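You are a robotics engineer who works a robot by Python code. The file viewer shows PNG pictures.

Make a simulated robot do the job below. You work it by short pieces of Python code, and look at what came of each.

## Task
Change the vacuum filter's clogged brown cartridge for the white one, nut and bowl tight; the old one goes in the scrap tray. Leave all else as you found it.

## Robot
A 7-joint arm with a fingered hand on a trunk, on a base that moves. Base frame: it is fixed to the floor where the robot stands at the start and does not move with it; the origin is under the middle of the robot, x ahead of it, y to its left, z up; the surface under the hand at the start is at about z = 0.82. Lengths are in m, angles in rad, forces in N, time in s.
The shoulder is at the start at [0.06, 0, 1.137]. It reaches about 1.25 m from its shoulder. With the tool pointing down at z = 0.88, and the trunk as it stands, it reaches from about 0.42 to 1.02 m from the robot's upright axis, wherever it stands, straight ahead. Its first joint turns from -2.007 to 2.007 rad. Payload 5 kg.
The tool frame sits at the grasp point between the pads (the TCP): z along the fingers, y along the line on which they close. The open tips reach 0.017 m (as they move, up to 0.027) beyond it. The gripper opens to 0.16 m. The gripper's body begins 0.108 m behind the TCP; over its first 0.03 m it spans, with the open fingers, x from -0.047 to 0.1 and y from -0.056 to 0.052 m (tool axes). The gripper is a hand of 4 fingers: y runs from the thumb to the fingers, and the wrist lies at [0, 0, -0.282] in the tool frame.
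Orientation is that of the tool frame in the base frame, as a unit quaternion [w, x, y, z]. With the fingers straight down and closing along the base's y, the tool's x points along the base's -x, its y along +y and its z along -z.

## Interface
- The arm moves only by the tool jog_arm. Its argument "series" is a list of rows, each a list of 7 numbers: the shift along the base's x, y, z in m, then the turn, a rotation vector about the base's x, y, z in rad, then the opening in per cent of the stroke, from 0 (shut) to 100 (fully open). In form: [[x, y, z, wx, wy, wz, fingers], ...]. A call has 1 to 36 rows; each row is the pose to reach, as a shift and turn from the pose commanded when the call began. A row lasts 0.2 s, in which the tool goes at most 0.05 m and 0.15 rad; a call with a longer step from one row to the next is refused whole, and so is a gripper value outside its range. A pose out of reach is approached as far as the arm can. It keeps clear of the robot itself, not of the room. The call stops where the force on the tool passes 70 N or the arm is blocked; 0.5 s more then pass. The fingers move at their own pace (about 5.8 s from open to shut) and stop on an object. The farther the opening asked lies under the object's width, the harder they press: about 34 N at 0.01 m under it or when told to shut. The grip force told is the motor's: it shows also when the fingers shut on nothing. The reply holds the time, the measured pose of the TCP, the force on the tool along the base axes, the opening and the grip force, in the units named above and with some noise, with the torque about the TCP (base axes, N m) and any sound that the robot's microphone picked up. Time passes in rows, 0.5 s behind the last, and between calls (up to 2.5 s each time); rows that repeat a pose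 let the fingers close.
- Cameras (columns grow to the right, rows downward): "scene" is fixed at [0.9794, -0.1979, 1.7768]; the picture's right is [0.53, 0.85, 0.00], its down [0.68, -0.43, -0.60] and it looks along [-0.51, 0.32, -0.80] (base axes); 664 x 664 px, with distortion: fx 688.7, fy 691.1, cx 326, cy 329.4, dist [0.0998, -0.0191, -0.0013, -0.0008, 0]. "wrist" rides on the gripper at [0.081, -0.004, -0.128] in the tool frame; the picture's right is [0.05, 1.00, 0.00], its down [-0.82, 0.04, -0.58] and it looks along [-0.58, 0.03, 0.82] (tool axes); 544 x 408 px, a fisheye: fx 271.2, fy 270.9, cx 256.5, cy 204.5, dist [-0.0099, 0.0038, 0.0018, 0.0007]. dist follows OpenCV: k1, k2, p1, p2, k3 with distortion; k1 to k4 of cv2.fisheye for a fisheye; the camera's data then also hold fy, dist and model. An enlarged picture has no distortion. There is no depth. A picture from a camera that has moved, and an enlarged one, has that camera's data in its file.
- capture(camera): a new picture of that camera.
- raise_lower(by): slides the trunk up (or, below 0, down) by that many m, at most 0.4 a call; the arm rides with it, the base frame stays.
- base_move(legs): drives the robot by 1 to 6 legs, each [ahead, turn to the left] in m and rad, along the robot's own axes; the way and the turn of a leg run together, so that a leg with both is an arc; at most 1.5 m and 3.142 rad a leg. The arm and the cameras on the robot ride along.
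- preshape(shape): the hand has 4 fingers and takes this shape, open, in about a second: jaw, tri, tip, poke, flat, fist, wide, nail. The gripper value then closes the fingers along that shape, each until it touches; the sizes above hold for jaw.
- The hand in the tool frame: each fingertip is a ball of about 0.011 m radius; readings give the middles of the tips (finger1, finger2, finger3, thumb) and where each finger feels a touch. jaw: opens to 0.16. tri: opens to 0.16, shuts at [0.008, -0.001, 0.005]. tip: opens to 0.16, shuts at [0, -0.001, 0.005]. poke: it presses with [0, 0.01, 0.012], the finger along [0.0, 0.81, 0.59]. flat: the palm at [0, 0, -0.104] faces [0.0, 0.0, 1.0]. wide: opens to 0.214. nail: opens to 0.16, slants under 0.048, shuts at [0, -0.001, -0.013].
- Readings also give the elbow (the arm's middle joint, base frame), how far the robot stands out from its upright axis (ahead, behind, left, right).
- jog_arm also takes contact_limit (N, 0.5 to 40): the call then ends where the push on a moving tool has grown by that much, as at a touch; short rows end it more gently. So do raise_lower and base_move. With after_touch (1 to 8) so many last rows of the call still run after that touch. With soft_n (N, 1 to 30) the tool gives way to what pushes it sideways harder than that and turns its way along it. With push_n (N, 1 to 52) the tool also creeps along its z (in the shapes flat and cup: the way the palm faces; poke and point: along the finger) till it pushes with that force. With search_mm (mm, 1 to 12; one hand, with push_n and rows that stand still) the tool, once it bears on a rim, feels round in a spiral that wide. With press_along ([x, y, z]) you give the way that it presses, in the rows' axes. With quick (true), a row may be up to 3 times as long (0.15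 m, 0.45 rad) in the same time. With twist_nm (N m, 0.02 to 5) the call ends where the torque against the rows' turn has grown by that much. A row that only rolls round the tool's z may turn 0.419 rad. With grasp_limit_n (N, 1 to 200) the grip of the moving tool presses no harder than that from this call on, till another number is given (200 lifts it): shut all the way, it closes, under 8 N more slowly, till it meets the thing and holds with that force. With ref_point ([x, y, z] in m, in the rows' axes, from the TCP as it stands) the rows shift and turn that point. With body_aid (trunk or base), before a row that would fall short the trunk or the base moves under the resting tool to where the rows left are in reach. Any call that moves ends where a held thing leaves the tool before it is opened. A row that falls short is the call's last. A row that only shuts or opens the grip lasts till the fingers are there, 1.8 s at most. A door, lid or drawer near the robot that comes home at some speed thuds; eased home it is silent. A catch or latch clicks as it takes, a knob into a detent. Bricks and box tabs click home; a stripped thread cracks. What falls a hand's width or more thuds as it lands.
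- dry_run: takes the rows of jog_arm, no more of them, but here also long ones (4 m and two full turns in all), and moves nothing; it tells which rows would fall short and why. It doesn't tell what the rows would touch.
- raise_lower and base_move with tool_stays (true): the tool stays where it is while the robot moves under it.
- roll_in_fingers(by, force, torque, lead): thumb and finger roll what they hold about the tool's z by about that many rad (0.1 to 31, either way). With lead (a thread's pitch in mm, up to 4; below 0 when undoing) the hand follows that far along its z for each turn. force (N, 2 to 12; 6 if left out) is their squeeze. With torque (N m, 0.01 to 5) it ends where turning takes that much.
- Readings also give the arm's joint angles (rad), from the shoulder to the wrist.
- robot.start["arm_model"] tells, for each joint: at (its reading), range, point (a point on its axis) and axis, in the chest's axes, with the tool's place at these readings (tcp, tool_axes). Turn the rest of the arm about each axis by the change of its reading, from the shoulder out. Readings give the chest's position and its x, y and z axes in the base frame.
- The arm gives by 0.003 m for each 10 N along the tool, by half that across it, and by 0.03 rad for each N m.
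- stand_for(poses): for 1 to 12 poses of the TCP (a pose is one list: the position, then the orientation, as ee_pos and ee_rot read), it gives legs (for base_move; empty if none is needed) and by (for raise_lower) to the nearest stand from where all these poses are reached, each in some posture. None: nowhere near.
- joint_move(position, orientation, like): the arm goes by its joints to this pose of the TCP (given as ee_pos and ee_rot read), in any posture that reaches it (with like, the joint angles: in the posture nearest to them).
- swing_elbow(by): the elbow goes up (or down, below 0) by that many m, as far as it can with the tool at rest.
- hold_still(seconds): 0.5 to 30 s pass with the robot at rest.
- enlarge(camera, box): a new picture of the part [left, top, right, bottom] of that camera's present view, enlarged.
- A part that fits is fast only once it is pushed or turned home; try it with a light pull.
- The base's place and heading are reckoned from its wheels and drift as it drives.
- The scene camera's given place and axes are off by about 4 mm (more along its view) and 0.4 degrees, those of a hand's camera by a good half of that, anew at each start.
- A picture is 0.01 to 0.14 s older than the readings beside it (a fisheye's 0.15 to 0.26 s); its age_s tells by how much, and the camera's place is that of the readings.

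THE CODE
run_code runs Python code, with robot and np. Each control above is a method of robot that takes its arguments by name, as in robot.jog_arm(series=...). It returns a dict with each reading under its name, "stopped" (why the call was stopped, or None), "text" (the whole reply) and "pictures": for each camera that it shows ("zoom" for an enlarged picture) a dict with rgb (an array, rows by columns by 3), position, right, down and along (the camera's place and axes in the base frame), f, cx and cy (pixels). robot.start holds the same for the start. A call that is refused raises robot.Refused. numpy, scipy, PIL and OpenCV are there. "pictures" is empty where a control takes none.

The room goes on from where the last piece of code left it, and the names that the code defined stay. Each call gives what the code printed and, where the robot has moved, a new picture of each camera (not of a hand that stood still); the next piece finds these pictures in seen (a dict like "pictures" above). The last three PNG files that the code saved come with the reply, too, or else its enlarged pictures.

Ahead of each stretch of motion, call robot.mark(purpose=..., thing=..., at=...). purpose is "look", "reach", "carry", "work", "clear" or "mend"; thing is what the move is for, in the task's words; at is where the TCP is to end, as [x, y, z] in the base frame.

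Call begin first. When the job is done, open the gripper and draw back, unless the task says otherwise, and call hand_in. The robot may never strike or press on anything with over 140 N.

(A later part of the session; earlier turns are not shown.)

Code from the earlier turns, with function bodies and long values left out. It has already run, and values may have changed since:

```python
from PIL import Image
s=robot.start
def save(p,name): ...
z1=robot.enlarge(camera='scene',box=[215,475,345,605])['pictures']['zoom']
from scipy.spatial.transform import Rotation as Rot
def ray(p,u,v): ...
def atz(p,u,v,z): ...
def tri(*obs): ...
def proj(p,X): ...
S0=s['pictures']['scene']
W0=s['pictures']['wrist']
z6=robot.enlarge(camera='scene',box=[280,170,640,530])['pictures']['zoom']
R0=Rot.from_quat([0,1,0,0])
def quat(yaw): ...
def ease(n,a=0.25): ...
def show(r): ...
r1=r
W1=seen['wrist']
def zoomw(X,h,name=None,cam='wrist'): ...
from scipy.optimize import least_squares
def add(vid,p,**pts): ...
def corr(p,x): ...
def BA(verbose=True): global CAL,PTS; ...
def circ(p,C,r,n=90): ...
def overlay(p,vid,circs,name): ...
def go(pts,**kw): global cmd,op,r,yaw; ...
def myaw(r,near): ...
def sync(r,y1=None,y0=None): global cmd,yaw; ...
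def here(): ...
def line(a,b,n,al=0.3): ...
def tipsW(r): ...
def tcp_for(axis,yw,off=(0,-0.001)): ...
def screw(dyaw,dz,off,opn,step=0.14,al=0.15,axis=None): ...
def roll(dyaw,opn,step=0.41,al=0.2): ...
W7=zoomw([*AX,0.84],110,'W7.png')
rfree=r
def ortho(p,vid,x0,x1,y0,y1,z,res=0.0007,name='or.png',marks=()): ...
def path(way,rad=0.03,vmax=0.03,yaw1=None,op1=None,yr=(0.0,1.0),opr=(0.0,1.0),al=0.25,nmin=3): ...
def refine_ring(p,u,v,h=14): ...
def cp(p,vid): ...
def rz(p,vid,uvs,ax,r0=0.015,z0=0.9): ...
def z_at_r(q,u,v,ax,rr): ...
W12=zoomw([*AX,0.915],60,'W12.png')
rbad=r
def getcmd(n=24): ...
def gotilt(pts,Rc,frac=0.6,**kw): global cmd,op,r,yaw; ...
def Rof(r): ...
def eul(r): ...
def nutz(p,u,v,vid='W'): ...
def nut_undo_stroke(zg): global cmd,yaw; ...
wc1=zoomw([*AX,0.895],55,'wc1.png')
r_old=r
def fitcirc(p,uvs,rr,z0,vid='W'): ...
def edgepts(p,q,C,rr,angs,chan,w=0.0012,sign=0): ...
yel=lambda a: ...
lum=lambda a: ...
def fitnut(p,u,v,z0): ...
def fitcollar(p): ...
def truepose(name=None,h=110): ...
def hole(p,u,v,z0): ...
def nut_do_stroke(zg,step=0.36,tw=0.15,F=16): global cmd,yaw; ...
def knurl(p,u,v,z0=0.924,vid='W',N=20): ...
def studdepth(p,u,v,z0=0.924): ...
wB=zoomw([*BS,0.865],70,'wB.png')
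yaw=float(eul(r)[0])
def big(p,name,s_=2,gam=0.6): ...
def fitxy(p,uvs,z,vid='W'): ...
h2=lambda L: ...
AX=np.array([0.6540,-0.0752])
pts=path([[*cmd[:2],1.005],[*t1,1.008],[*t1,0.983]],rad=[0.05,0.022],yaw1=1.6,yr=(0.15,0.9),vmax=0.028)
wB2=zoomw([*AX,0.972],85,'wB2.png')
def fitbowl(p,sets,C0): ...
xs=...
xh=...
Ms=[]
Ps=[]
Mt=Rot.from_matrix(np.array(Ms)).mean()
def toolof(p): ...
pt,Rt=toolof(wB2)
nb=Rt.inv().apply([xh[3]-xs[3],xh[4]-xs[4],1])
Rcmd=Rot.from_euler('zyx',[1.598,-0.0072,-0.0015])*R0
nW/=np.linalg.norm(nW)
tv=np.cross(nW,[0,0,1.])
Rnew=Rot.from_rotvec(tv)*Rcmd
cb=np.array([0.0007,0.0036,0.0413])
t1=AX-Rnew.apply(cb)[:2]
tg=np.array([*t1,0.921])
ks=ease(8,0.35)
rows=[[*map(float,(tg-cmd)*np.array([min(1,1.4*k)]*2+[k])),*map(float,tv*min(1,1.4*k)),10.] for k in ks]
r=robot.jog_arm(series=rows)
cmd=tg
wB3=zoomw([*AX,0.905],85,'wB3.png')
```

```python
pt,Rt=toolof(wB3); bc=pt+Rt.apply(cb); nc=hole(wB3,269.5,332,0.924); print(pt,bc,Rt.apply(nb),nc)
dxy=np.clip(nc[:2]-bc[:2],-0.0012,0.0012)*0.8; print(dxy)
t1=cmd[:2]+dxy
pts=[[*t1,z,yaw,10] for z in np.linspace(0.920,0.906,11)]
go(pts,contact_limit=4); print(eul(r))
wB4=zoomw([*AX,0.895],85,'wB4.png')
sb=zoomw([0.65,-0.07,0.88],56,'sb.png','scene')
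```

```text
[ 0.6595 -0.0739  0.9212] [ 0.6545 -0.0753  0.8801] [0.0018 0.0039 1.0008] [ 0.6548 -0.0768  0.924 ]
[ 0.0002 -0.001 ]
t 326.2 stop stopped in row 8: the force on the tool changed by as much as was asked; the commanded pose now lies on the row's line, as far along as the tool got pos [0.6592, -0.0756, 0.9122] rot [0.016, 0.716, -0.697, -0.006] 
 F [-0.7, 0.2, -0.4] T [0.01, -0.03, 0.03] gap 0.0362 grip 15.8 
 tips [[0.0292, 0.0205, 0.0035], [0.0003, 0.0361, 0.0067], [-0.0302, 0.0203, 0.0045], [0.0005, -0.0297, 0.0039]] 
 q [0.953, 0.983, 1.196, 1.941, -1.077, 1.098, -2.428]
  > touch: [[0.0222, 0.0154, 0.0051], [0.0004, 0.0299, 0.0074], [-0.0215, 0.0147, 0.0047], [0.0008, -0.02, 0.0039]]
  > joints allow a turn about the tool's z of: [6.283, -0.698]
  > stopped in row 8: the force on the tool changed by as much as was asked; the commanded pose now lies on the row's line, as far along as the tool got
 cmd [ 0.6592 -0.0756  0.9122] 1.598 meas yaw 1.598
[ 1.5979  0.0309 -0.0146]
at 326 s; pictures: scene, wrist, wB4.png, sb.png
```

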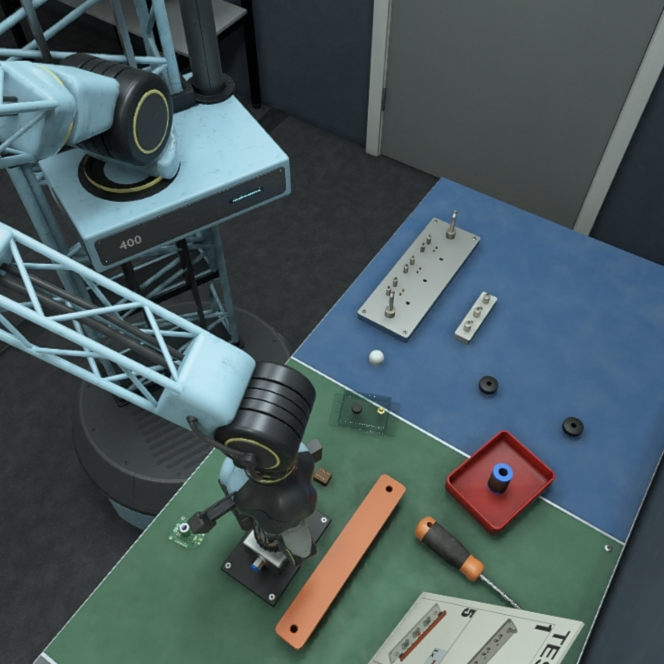

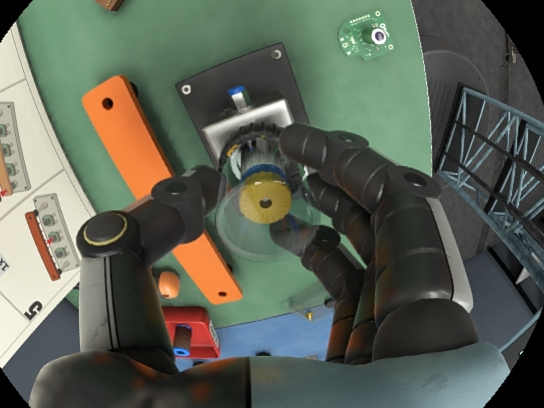

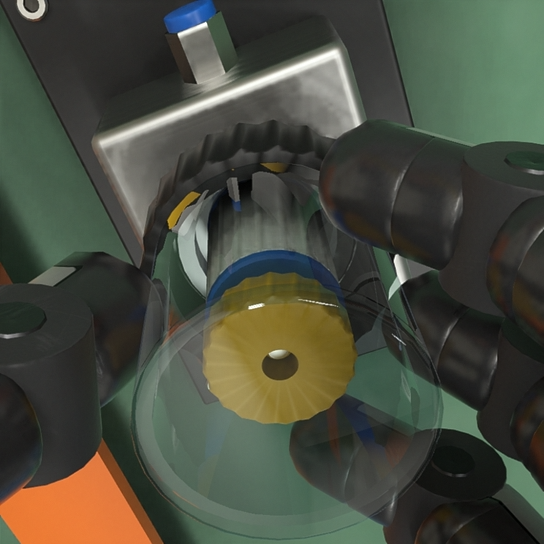

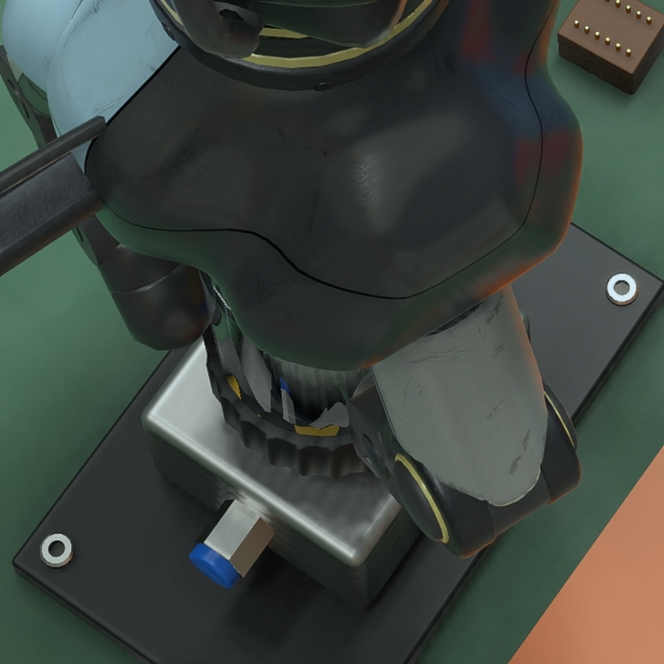

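```python
cmd,_=getcmd(12); yaw=1.598
AX=np.array([0.6539,-0.0755])
off=(Rot.from_rotvec([0,0,yaw])*R0).inv().apply([*(AX-cmd[:2]),0])[:2]; print(off)
pts=screw(-4.8,-0.0012,off,10,step=0.148,al=0.1)
for i,p in enumerate(pts): p[2]-=0.0018*min(1,(i+1)/3)
robot.mark(purpose='work',thing='bowl',at=[float(v) for v in pts[-1][:3]])
go(pts,twist_nm=0.4)
sb=zoomw([0.65,-0.07,0.88],56,'sb0.png','scene')
if not r['stopped']:
    pts=screw(-1.5,-0.0004,off,10,step=0.148,al=0.15); l=pts[-1]
    pts+=[[l[0],l[1],l[2]+0.0032,l[3],10]]*3
    go(pts,twist_nm=0.4)
    wB5=zoomw([*AX,0.895],85,'wB5.png')
    sb=zoomw([0.65,-0.07,0.88],56,'sb.png','scene')
```

```text
getcmd [ 0.6591 -0.075   0.9126] [ 1.603  0.034 -0.003] res 0.00027 0.00143
[0.0003 0.0052]
t 333.5 stop None pos [0.6534, -0.0706, 0.9116] rot [0.015, 0.999, -0.031, 0.006] 
 F [0.9, 0.1, 3.3] T [0.13, -0.04, 0.05] gap 0.0345 grip 16.0 
 tips [[0.0292, 0.0205, 0.0035], [0.0003, 0.0361, 0.0067], [-0.0302, 0.0203, 0.0045], [0.0005, -0.0297, 0.0039]] 
 q [0.18, 0.539, 0.093, 1.988, -0.134, 0.607, 1.642]
  > touch: [[0.0218, 0.0164, 0.0042], [-0.0002, 0.0292, 0.0068], [-0.0228, 0.0148, 0.0037], [-0.0005, -0.0202, 0.0052]]
  > joints allow a turn about the tool's z of: [2.443, -5.411]
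 cmd [ 0.6539 -0.0703  0.9096] -3.202 meas yaw -3.204
t 336.5 stop None pos [0.659, -0.077, 0.9111] rot [0.016, 0.711, -0.703, -0.006] 
 F [-0.5, -2.5, -2.1] T [0.0, -0.11, 0.04] gap 0.0339 grip 16.0 
 tips [[0.0292, 0.0205, 0.0035], [0.0003, 0.0361, 0.0067], [-0.0302, 0.0203, 0.0045], [0.0005, -0.0297, 0.0039]] 
 q [-0.136, 0.583, -0.319, 1.943, 0.248, 0.686, 2.798]
  > mean force: [-0.49, -1.97, -1.11]
  > touch: [[0.0213, 0.0158, 0.0035], [0.0005, 0.0282, 0.0072], [-0.0228, 0.0148, 0.0044], [0.0001, -0.0203, 0.0049]]
  > joints allow a turn about the tool's z of: [0.873, -6.283]
 cmd [ 0.6591 -0.0751  0.9124] -4.702 meas yaw -4.701
at 337 s; pictures: scene, wrist, sb0.png, wB5.png, sb.png
```

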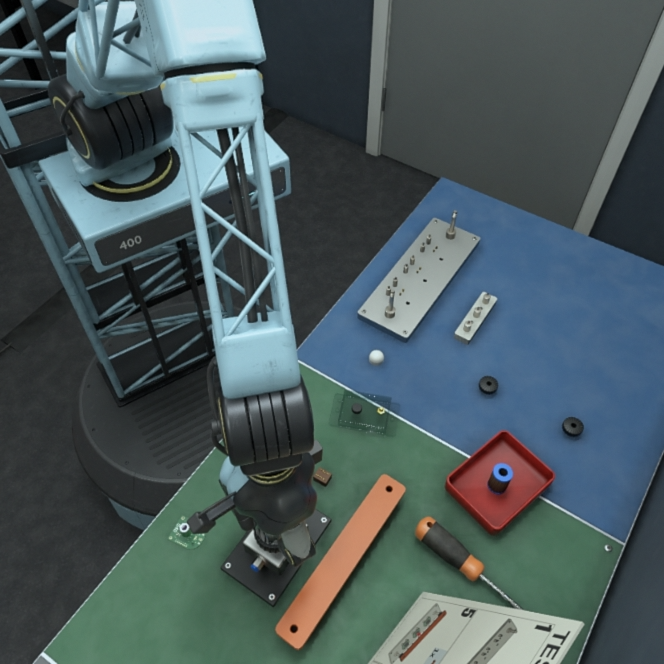

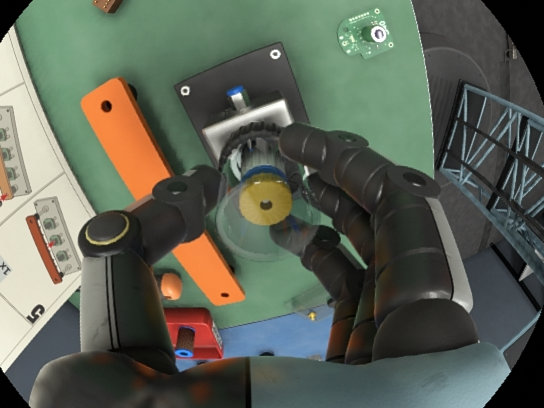

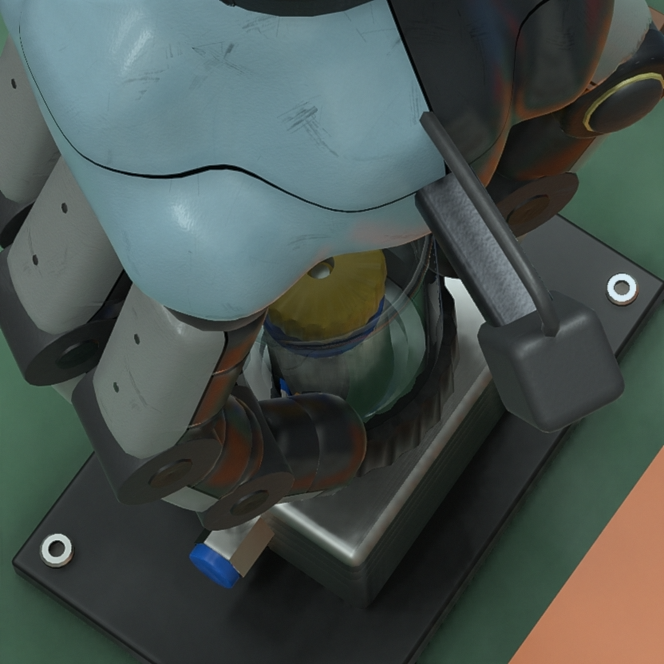

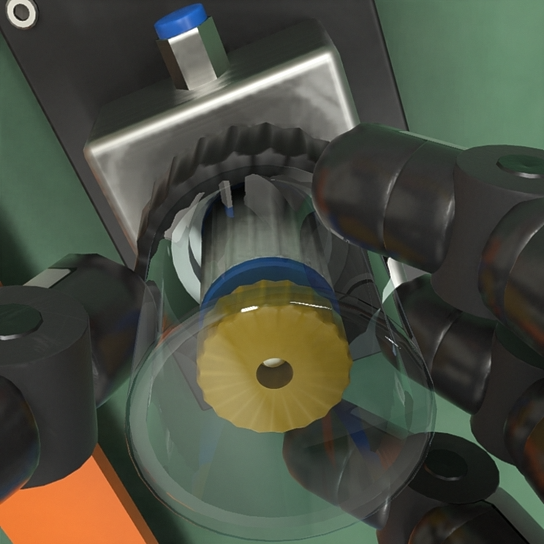

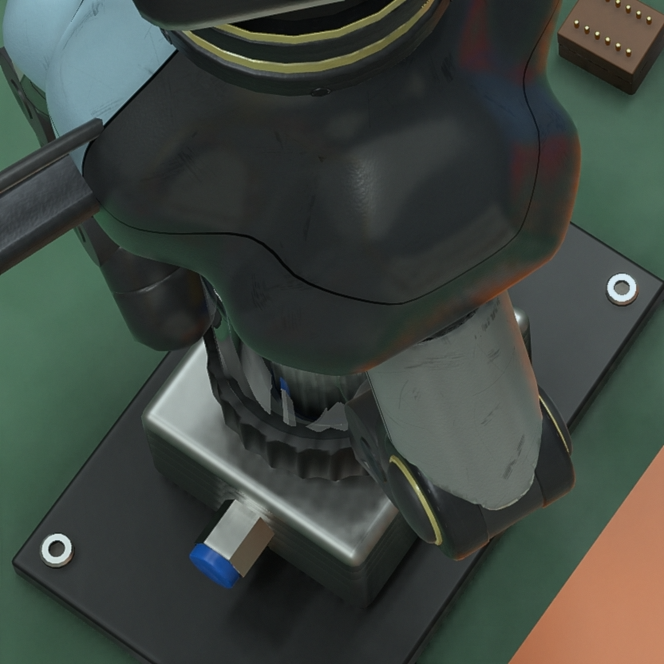

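```python
Rc=Rot.from_rotvec([0,0,yaw-1.598])*Rot.from_euler('zyx',[1.598,0.0318,-0.0138])*R0; print((Rc*Rof(r).inv()).as_rotvec())
T=(Rc*(Rot.from_rotvec([0,0,yaw])*R0).inv()).as_rotvec()
AX=np.array([0.6539,-0.0759]); OFFB=(0.0003,0.0060)
y2=1.55; g=[*tcp_for(AX,y2,OFFB),0.911,y2]
c0,y0=cmd.copy(),yaw
pts=[[*cmd,yaw,48],[*(cmd+g[:3])/2,yaw+0.05,48],[*g[:3],yaw+0.18,48]]
cmd=np.array(g[:3]); yaw+=0.18
pts+=roll(y2-yaw,48,step=0.38,al=0.12)+[[*g,10]]*2; cmd,yaw=c0,y0
rows=[]
for i,p in enumerate(pts):
    k=min(1,i/2); rv=(Rot.from_rotvec(T*(1-k))*Rot.from_rotvec([0,0,p[3]])*R0*Rc.inv()).as_rotvec()
    rows.append([*map(float,np.array(p[:3])-cmd),*map(float,rv.round(7)),float(p[4])])
robot.mark(purpose='work',thing='bowl',at=[float(v) for v in g[:3]])
try:
    r=robot.jog_arm(series=rows,grasp_limit_n=200); cmd=np.array(g[:3]); yaw=y2; op=10.; show(r)
except robot.Refused as ex:
    print('refused',ex)
    r=robot.jog_arm(series=rows[:3],grasp_limit_n=200); cmd=np.array(g[:3]); yaw=pts[2][3]; op=48.
    go(pts[3:])
print(eul(r))
```

```text
[ 0.001   0.001  -0.0012]
t 344.2 stop None pos [0.6609, -0.0767, 0.9102] rot [-0.003, -0.701, 0.713, 0.003] 
 F [2.5, 0.1, -0.9] T [-0.04, 0.15, 0.03] gap 0.0342 grip 33.6 
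 tips [[0.0304, 0.0207, 0.0052], [-0.0002, 0.0385, 0.0059], [-0.0302, 0.0203, 0.0045], [0.0006, -0.0274, 0.0029]] 
 q [0.942, 0.935, 1.145, 1.953, -1.038, 1.018, -2.414]
  > mean force: [3.63, 0.0, -0.51]
  > touch: [[0.0231, 0.0169, 0.0052], [0.0001, 0.0319, 0.0059], [-0.0229, 0.0147, 0.0038], [0.0, -0.0177, 0.0027]]
  > joints allow a turn about the tool's z of: [6.283, -0.698]
[1.5538 0.0085 0.0001]
at 344 s; pictures: scene, wrist
```

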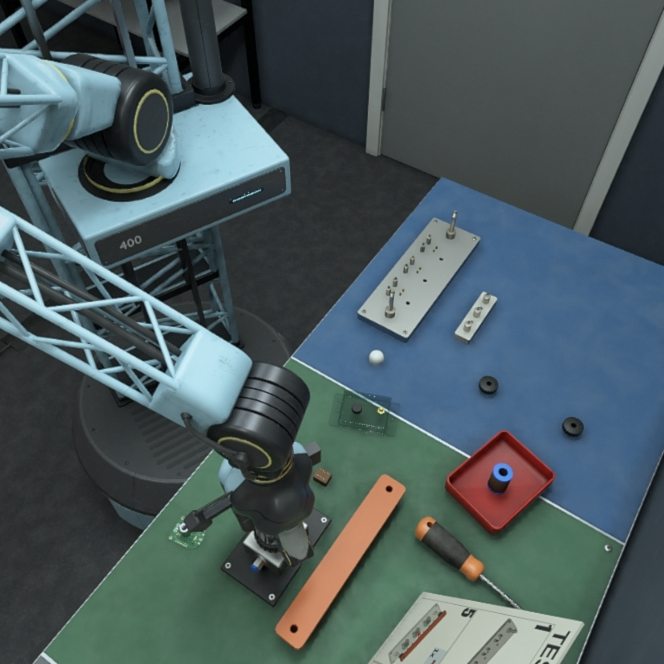

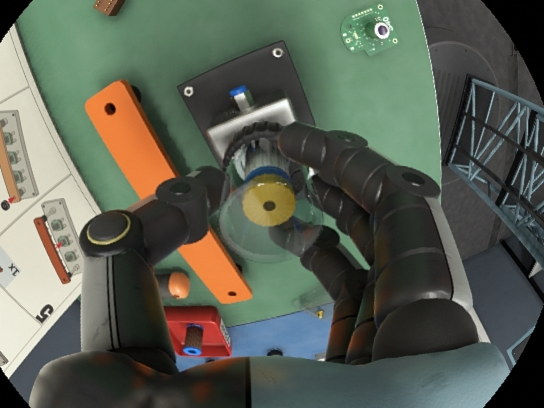

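```python
OFFB=(0.0003,0.0066)
go(screw(-4.8,-0.0013,OFFB,10,step=0.148,al=0.1),twist_nm=0.4)
if not r['stopped']: go(screw(-1.6,-0.0004,OFFB,10,step=0.148,al=0.12),twist_nm=0.4)
sb=zoomw([0.65,-0.07,0.88],56,'sb.png','scene')
if not r['stopped']:
    y2=1.55; g=[*tcp_for(AX,y2,OFFB),cmd[2],y2]
    go([[*cmd,yaw,48]]+roll(y2-yaw,48,step=0.38,al=0.15)+[[*g,40]]+[[*g,10]]*2)
```

```text
t 351.6 stop None pos [0.6549, -0.0693, 0.9096] rot [0.004, 0.999, -0.053, 0.001] 
 F [-2.2, 3.2, 1.3] T [-0.25, 0.01, 0.01] gap 0.0339 grip 33.8 
 tips [[0.0304, 0.0207, 0.0052], [-0.0002, 0.0385, 0.0059], [-0.0301, 0.0198, 0.0051], [0.0006, -0.0274, 0.0029]] 
 q [0.154, 0.546, 0.052, 1.979, -0.059, 0.614, 1.618]
  > touch: [[0.0228, 0.0165, 0.0058], [0.0, 0.0319, 0.0065], [-0.023, 0.0151, 0.0054], [0.0003, -0.0174, 0.0034]]
  > joints allow a turn about the tool's z of: [2.443, -5.585]
 cmd [ 0.6543 -0.0693  0.9097] -3.25 meas yaw -3.248
t 354.3 stop None pos [0.6619, -0.0771, 0.9091] rot [-0.005, -0.656, 0.755, 0.002] 
 F [2.2, 1.4, -0.4] T [0.01, 0.2, 0.06] gap 0.0337 grip 33.9 
 tips [[0.0304, 0.0207, 0.0052], [-0.0002, 0.0385, 0.0059], [-0.0301, 0.0198, 0.0051], [0.0006, -0.0274, 0.0029]] 
 q [-0.202, 0.597, -0.414, 1.951, 0.363, 0.677, 2.845]
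  > touch: [[0.0229, 0.0172, 0.0048], [-0.0006, 0.0323, 0.0057], [-0.0228, 0.0168, 0.0057], [-0.0005, -0.0176, 0.0032]]
  > joints allow a turn about the tool's z of: [0.698, -6.283]
 cmd [ 0.6605 -0.0765  0.9093] -4.85 meas yaw -4.852
t 362.2 stop None pos [0.6617, -0.076, 0.9086] rot [-0.003, -0.7, 0.714, 0.0] 
 F [4.7, -0.9, -0.5] T [0.01, 0.15, -0.05] gap 0.0342 grip 33.8 
 tips [[0.03, 0.0215, 0.0056], [-0.0006, 0.0404, 0.0065], [-0.0291, 0.0207, 0.0054], [-0.0002, -0.0256, 0.0032]] 
 q [0.909, 0.888, 1.08, 1.953, -0.991, 0.967, -2.442]
  > mean force: [3.96, -0.76, -0.42]
  > touch: [[0.0233, 0.0163, 0.0038], [0.0012, 0.0331, 0.0055], [-0.0228, 0.018, 0.0053], [-0.0013, -0.0179, 0.0035]]
  > joints allow a turn about the tool's z of: [6.283, -0.698]
 cmd [ 0.6605 -0.0757  0.9093] 1.55 meas yaw 1.551
at 362 s; pictures: scene, wrist, sb.png
```

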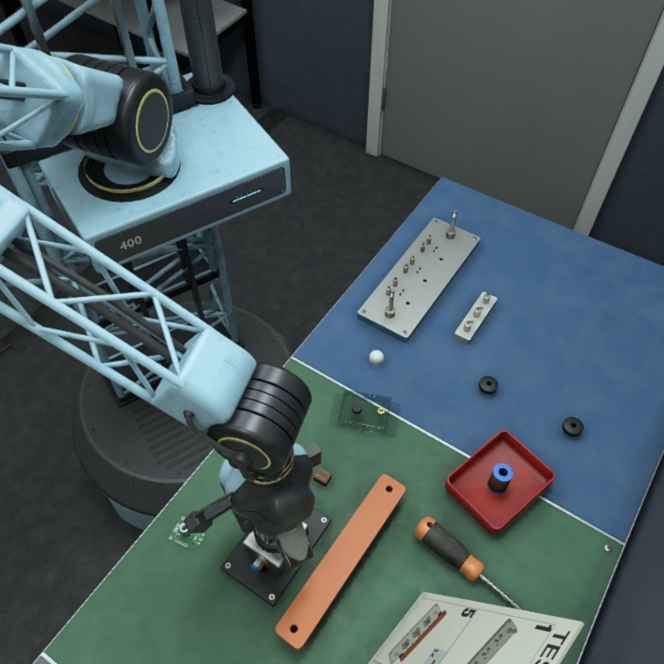

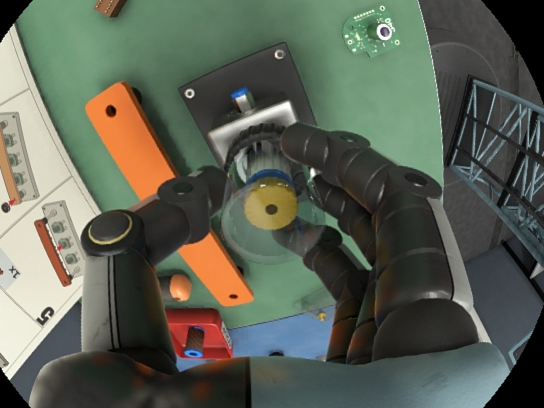

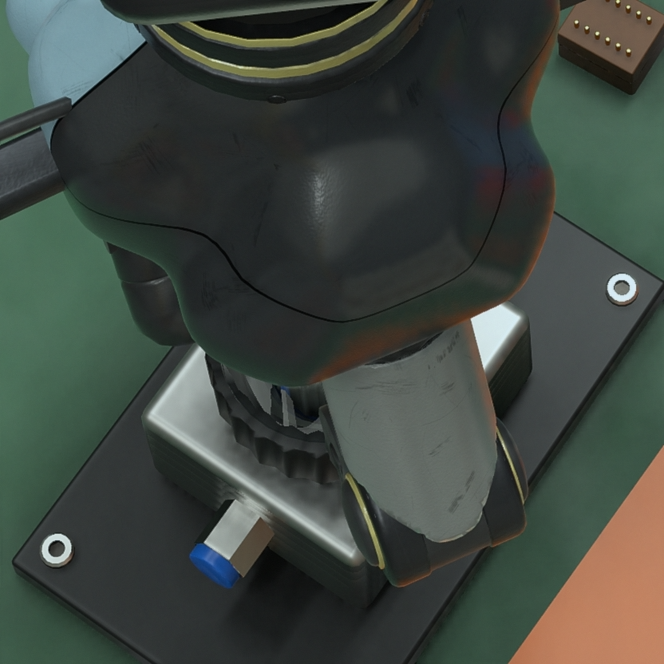

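```python
OFFB=(0.0003,0.0072)
go(screw(-4.2,-0.0011,OFFB,10,step=0.148,al=0.1),twist_nm=0.4)
if not r['stopped']: go(screw(-2.4,-0.0006,OFFB,10,step=0.1,al=0.1),twist_nm=0.4)
sb=zoomw([0.65,-0.07,0.88],56,'sb.png','scene')
wT0=zoomw([*AX,0.885],70,'wT0.png')
```

```text
t 368.8 stop None pos [0.6504, -0.0683, 0.908] rot [0.005, 0.97, 0.244, 0.004] 
 F [-2.9, 2.8, 0.6] T [-0.14, -0.13, 0.05] gap 0.0333 grip 33.6 
 tips [[0.03, 0.0215, 0.0056], [-0.0006, 0.0404, 0.0065], [-0.0291, 0.0207, 0.0054], [-0.0002, -0.0256, 0.0032]] 
 q [0.218, 0.543, 0.131, 1.995, -0.134, 0.602, 1.082]
  > touch: [[0.0241, 0.016, 0.0042], [0.0005, 0.0331, 0.0057], [-0.0231, 0.0172, 0.005], [-0.001, -0.0168, 0.0039]]
  > joints allow a turn about the tool's z of: [2.967, -4.887]
 cmd [ 0.6502 -0.0697  0.9082] -2.65 meas yaw -2.649
t 374.3 stop stopped in row 22: the torque grew by the amount asked; the commanded pose is now the measured one pos [0.6625, -0.0755, 0.9071] rot [0.007, 0.729, -0.685, -0.004] 
 F [2.4, 0.6, 0.1] T [-0.07, 0.14, 0.21] gap 0.0333 grip 33.6 
 tips [[0.03, 0.0215, 0.0056], [-0.0006, 0.0404, 0.0065], [-0.0291, 0.0207, 0.0054], [-0.0002, -0.0256, 0.0032]] 
 q [-0.178, 0.599, -0.379, 1.944, 0.332, 0.675, 2.674]
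  > touch: [[0.0229, 0.0176, 0.0051], [0.0006, 0.0322, 0.0059], [-0.0231, 0.0165, 0.005], [0.0007, -0.0163, 0.0036]]
  > joints allow a turn about the tool's z of: [0.873, -6.283]
  > stopped in row 22: the torque grew by the amount asked; the commanded pose is now the measured one
 cmd [ 0.6625 -0.0755  0.9071] -4.65 meas yaw -4.65
at 374 s; pictures: scene, wrist, sb.png, wT0.png
```

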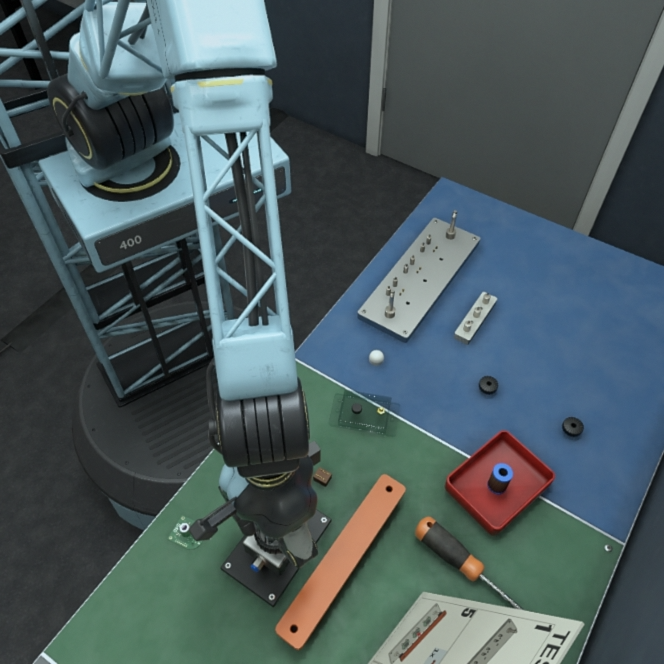

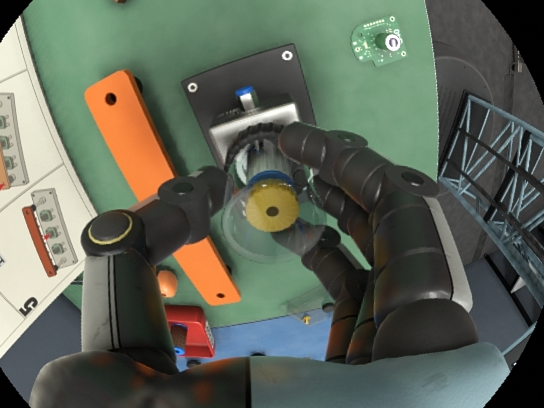

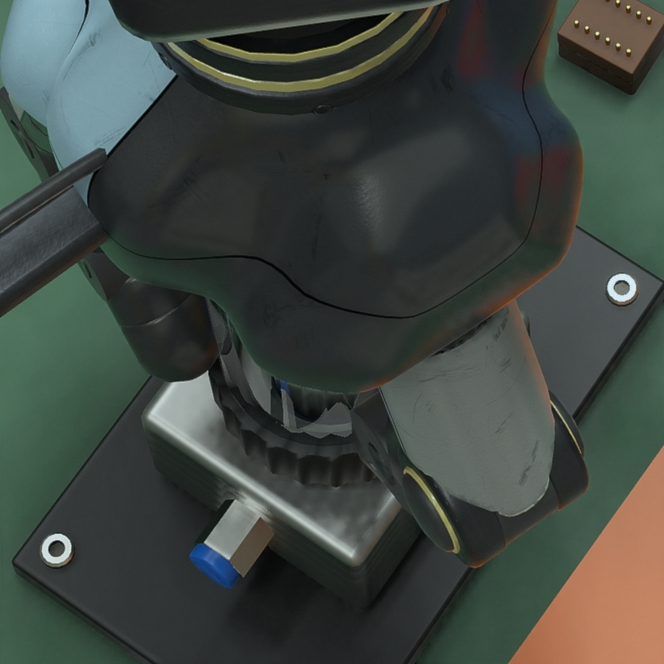

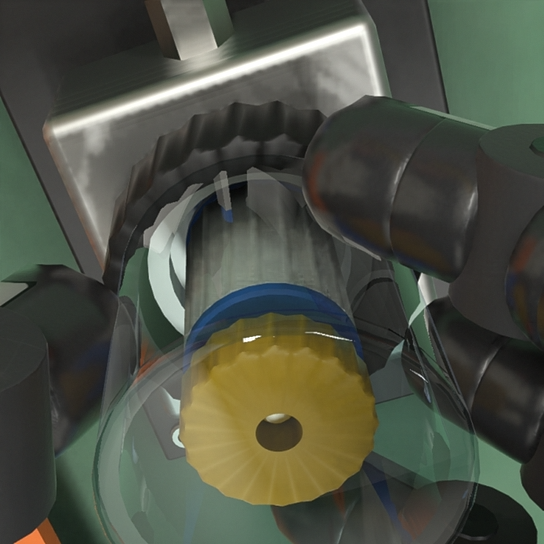

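```python
cmd,_=getcmd(10)
off=(Rot.from_rotvec([0,0,yaw])*R0).inv().apply([*(AX-cmd[:2]),0])[:2]
pts=[[*tcp_for(AX,yaw-0.03*(i+1),off),cmd[2],yaw-0.03*(i+1),10] for i in range(11)]
sb0=sb
go(pts,twist_nm=0.65)
sb=zoomw([0.65,-0.07,0.88],56,'sb.png','scene')
wT1=zoomw([*AX,0.885],70,'wT1.png')
```

```text
getcmd [ 0.6618 -0.0756  0.9069] [ 1.6266  0.0199 -0.0079] res 0.00028 0.00154
t 375.4 stop stopped in row 4: the torque grew by the amount asked; the commanded pose is now the measured one pos [0.6628, -0.0758, 0.907] rot [0.009, 0.715, -0.699, -0.006] 
 F [0.3, -1.2, -0.7] T [-0.08, 0.1, 0.42] gap 0.0336 grip 34.3 
 tips [[0.0302, 0.0199, 0.0054], [0.0004, 0.0411, 0.0059], [-0.0297, 0.022, 0.0048], [0.0003, -0.0251, 0.0031]] 
 q [-0.188, 0.604, -0.393, 1.941, 0.34, 0.681, 2.705]
  > touch: [[0.0243, 0.0173, 0.0051], [0.0002, 0.0334, 0.0057], [-0.023, 0.0178, 0.0054], [0.0002, -0.0159, 0.0033]]
  > joints allow a turn about the tool's z of: [0.873, -6.283]
  > stopped in row 4: the torque grew by the amount asked; the commanded pose is now the measured one
 cmd [ 0.6628 -0.0758  0.907 ] -4.69 meas yaw -4.69
at 375 s; pictures: scene, wrist, sb.png, wT1.png
```

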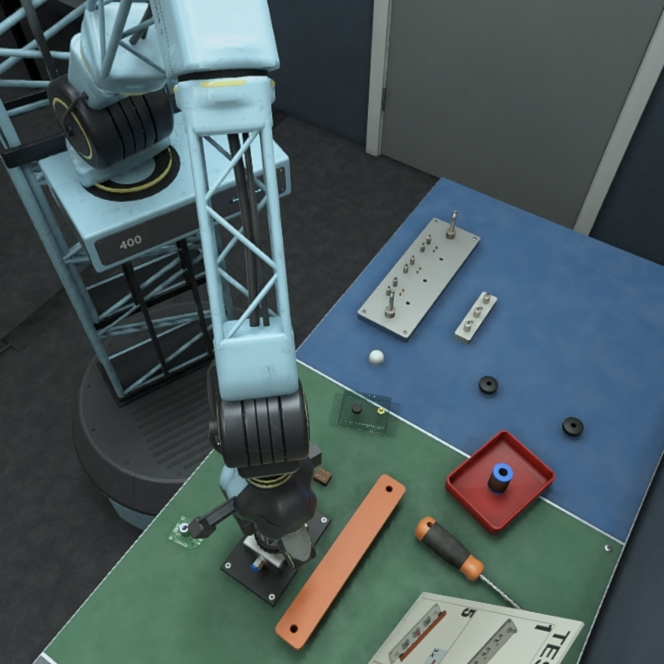

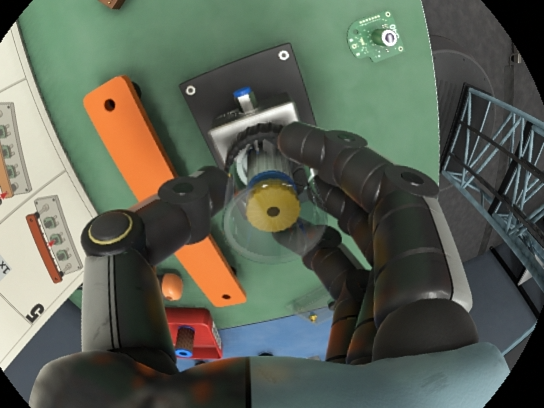

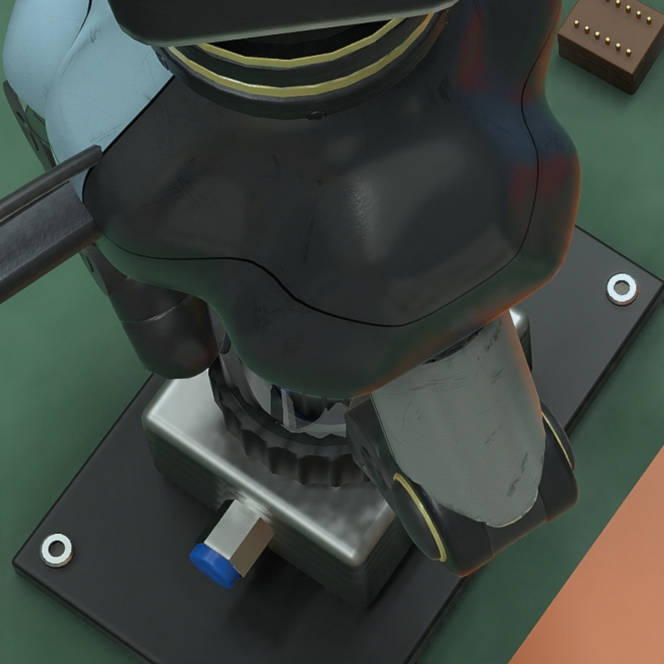

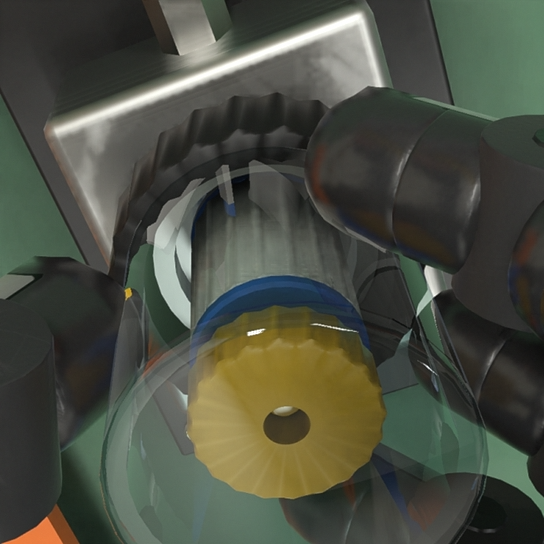

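```python
cmd,_=getcmd(8)
robot.mark(purpose='clear',thing='bowl',at=[0.66,-0.22,1.04])
pts=[[*cmd,yaw,55]]; op=55.
pts+=path([[cmd[0]-0.003,cmd[1],1.0],[0.66,-0.22,1.04]],rad=0.035,op1=100,vmax=0.022,yaw1=yaw+0.5,yr=(0.4,1.0))
go(pts)
f1=robot.enlarge(camera='scene',box=[215,475,345,605])['pictures']['zoom']
Image.fromarray(np.hstack([z1['rgb'],f1['rgb']])).save('f1.png')
SF=robot.capture(camera='scene')['pictures']['scene']
Image.fromarray(np.hstack([S0['rgb'],SF['rgb']])).save('f2.png')
f3=robot.enlarge(camera='scene',box=[280,170,640,530])['pictures']['zoom']
Image.fromarray(np.hstack([z6['rgb'],f3['rgb']])).save('f3.png')
```

```text
getcmd [ 0.6623 -0.0759  0.9067] [ 1.5748  0.0136 -0.0124] res 0.00025 0.00077
t 380.1 stop None pos [0.6597, -0.2202, 1.0389] rot [0.006, 0.863, -0.505, -0.003] 
 F [0.0, 0.1, 0.2] T [-0.02, 0.01, -0.01] gap 0.1581 grip 0.0 
 tips [[0.0309, 0.0905, 0.0063], [-0.0004, 0.0915, 0.0054], [-0.0304, 0.0892, 0.0064], [0.0001, -0.0907, 0.005]] 
 q [0.037, 0.468, -0.4, 1.794, 0.208, 0.929, 2.107]
  > joints allow a turn about the tool's z of: [1.571, -6.109]
 cmd [ 0.66 -0.22  1.04] -4.19 meas yaw -4.2
at 380 s; pictures: scene, wrist, f1.png, f2.png, f3.png
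```

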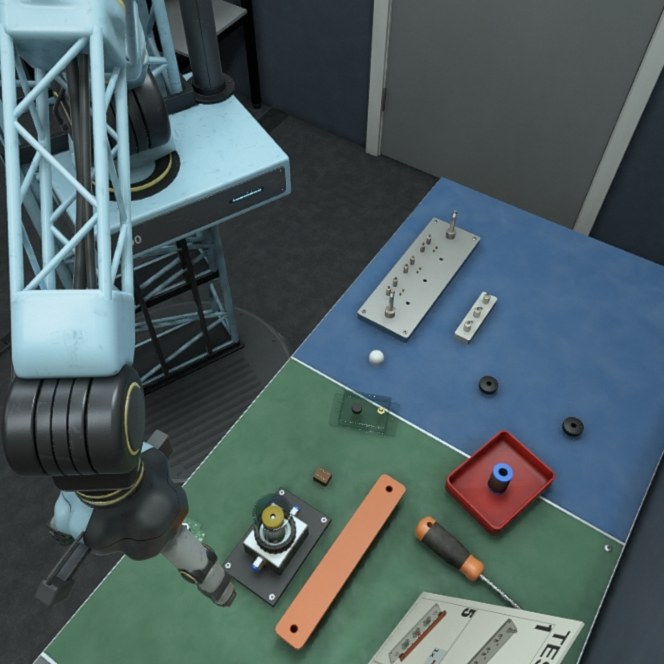

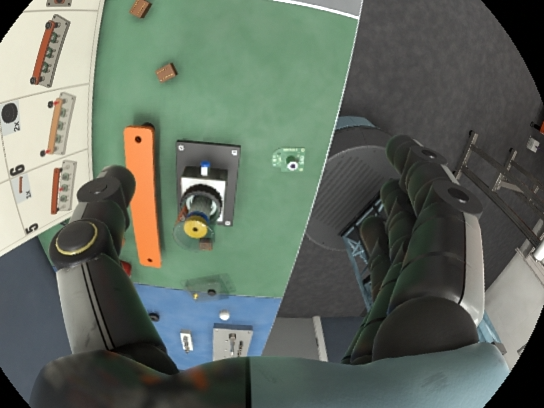

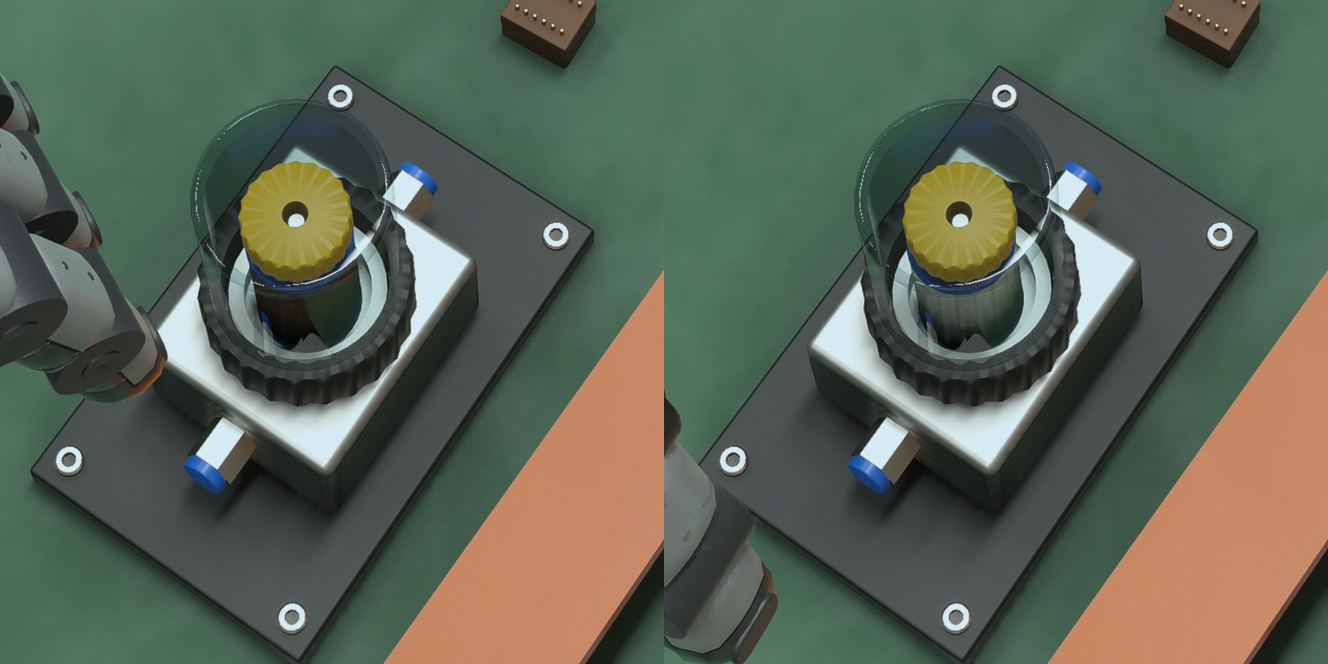

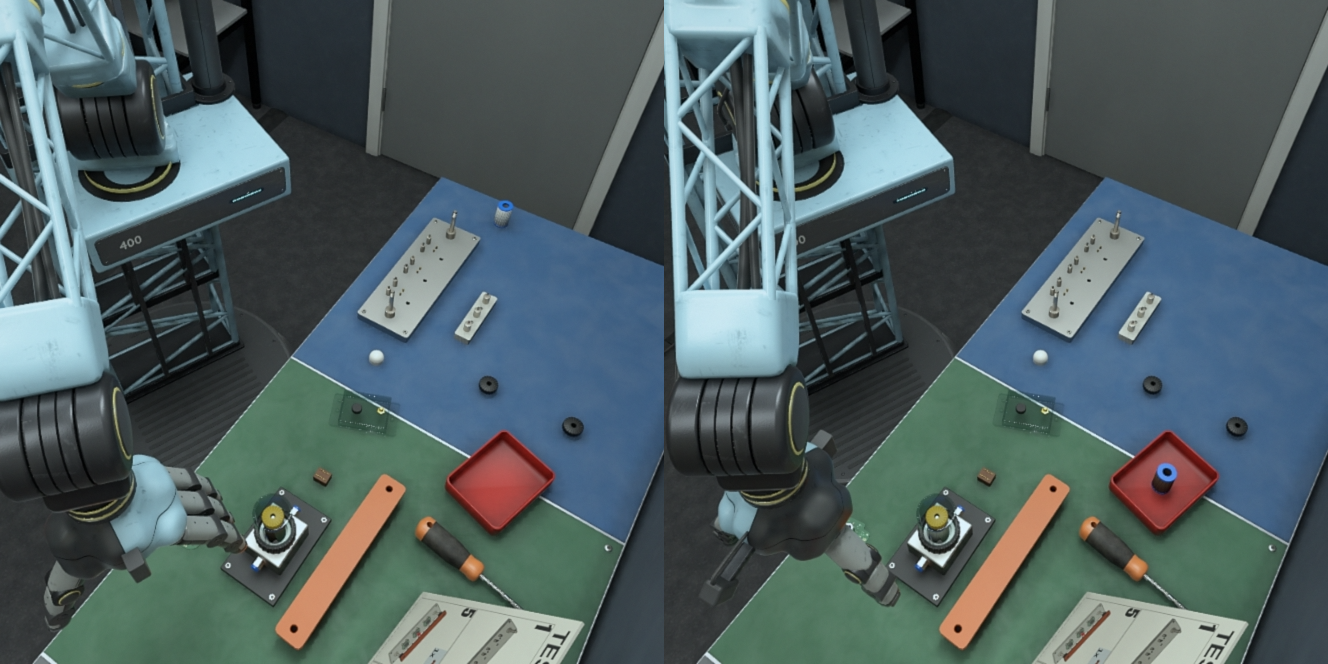

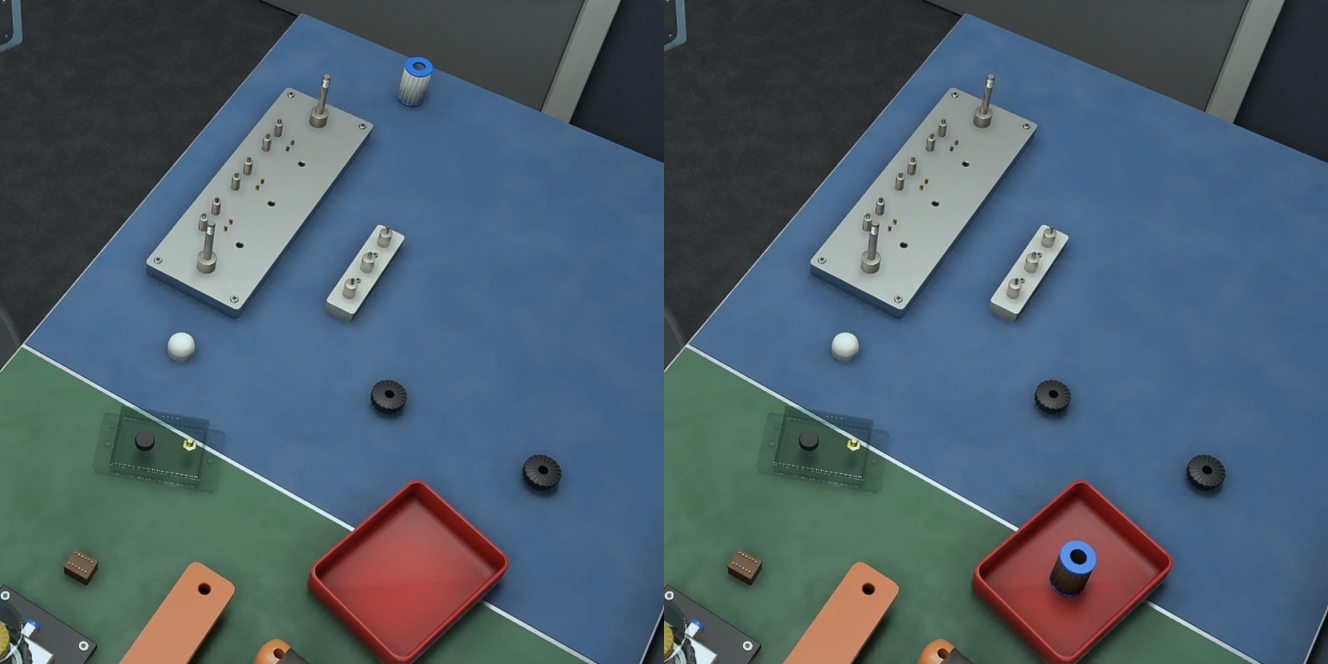

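Request:
hand_in()

```text
Handed in.
```

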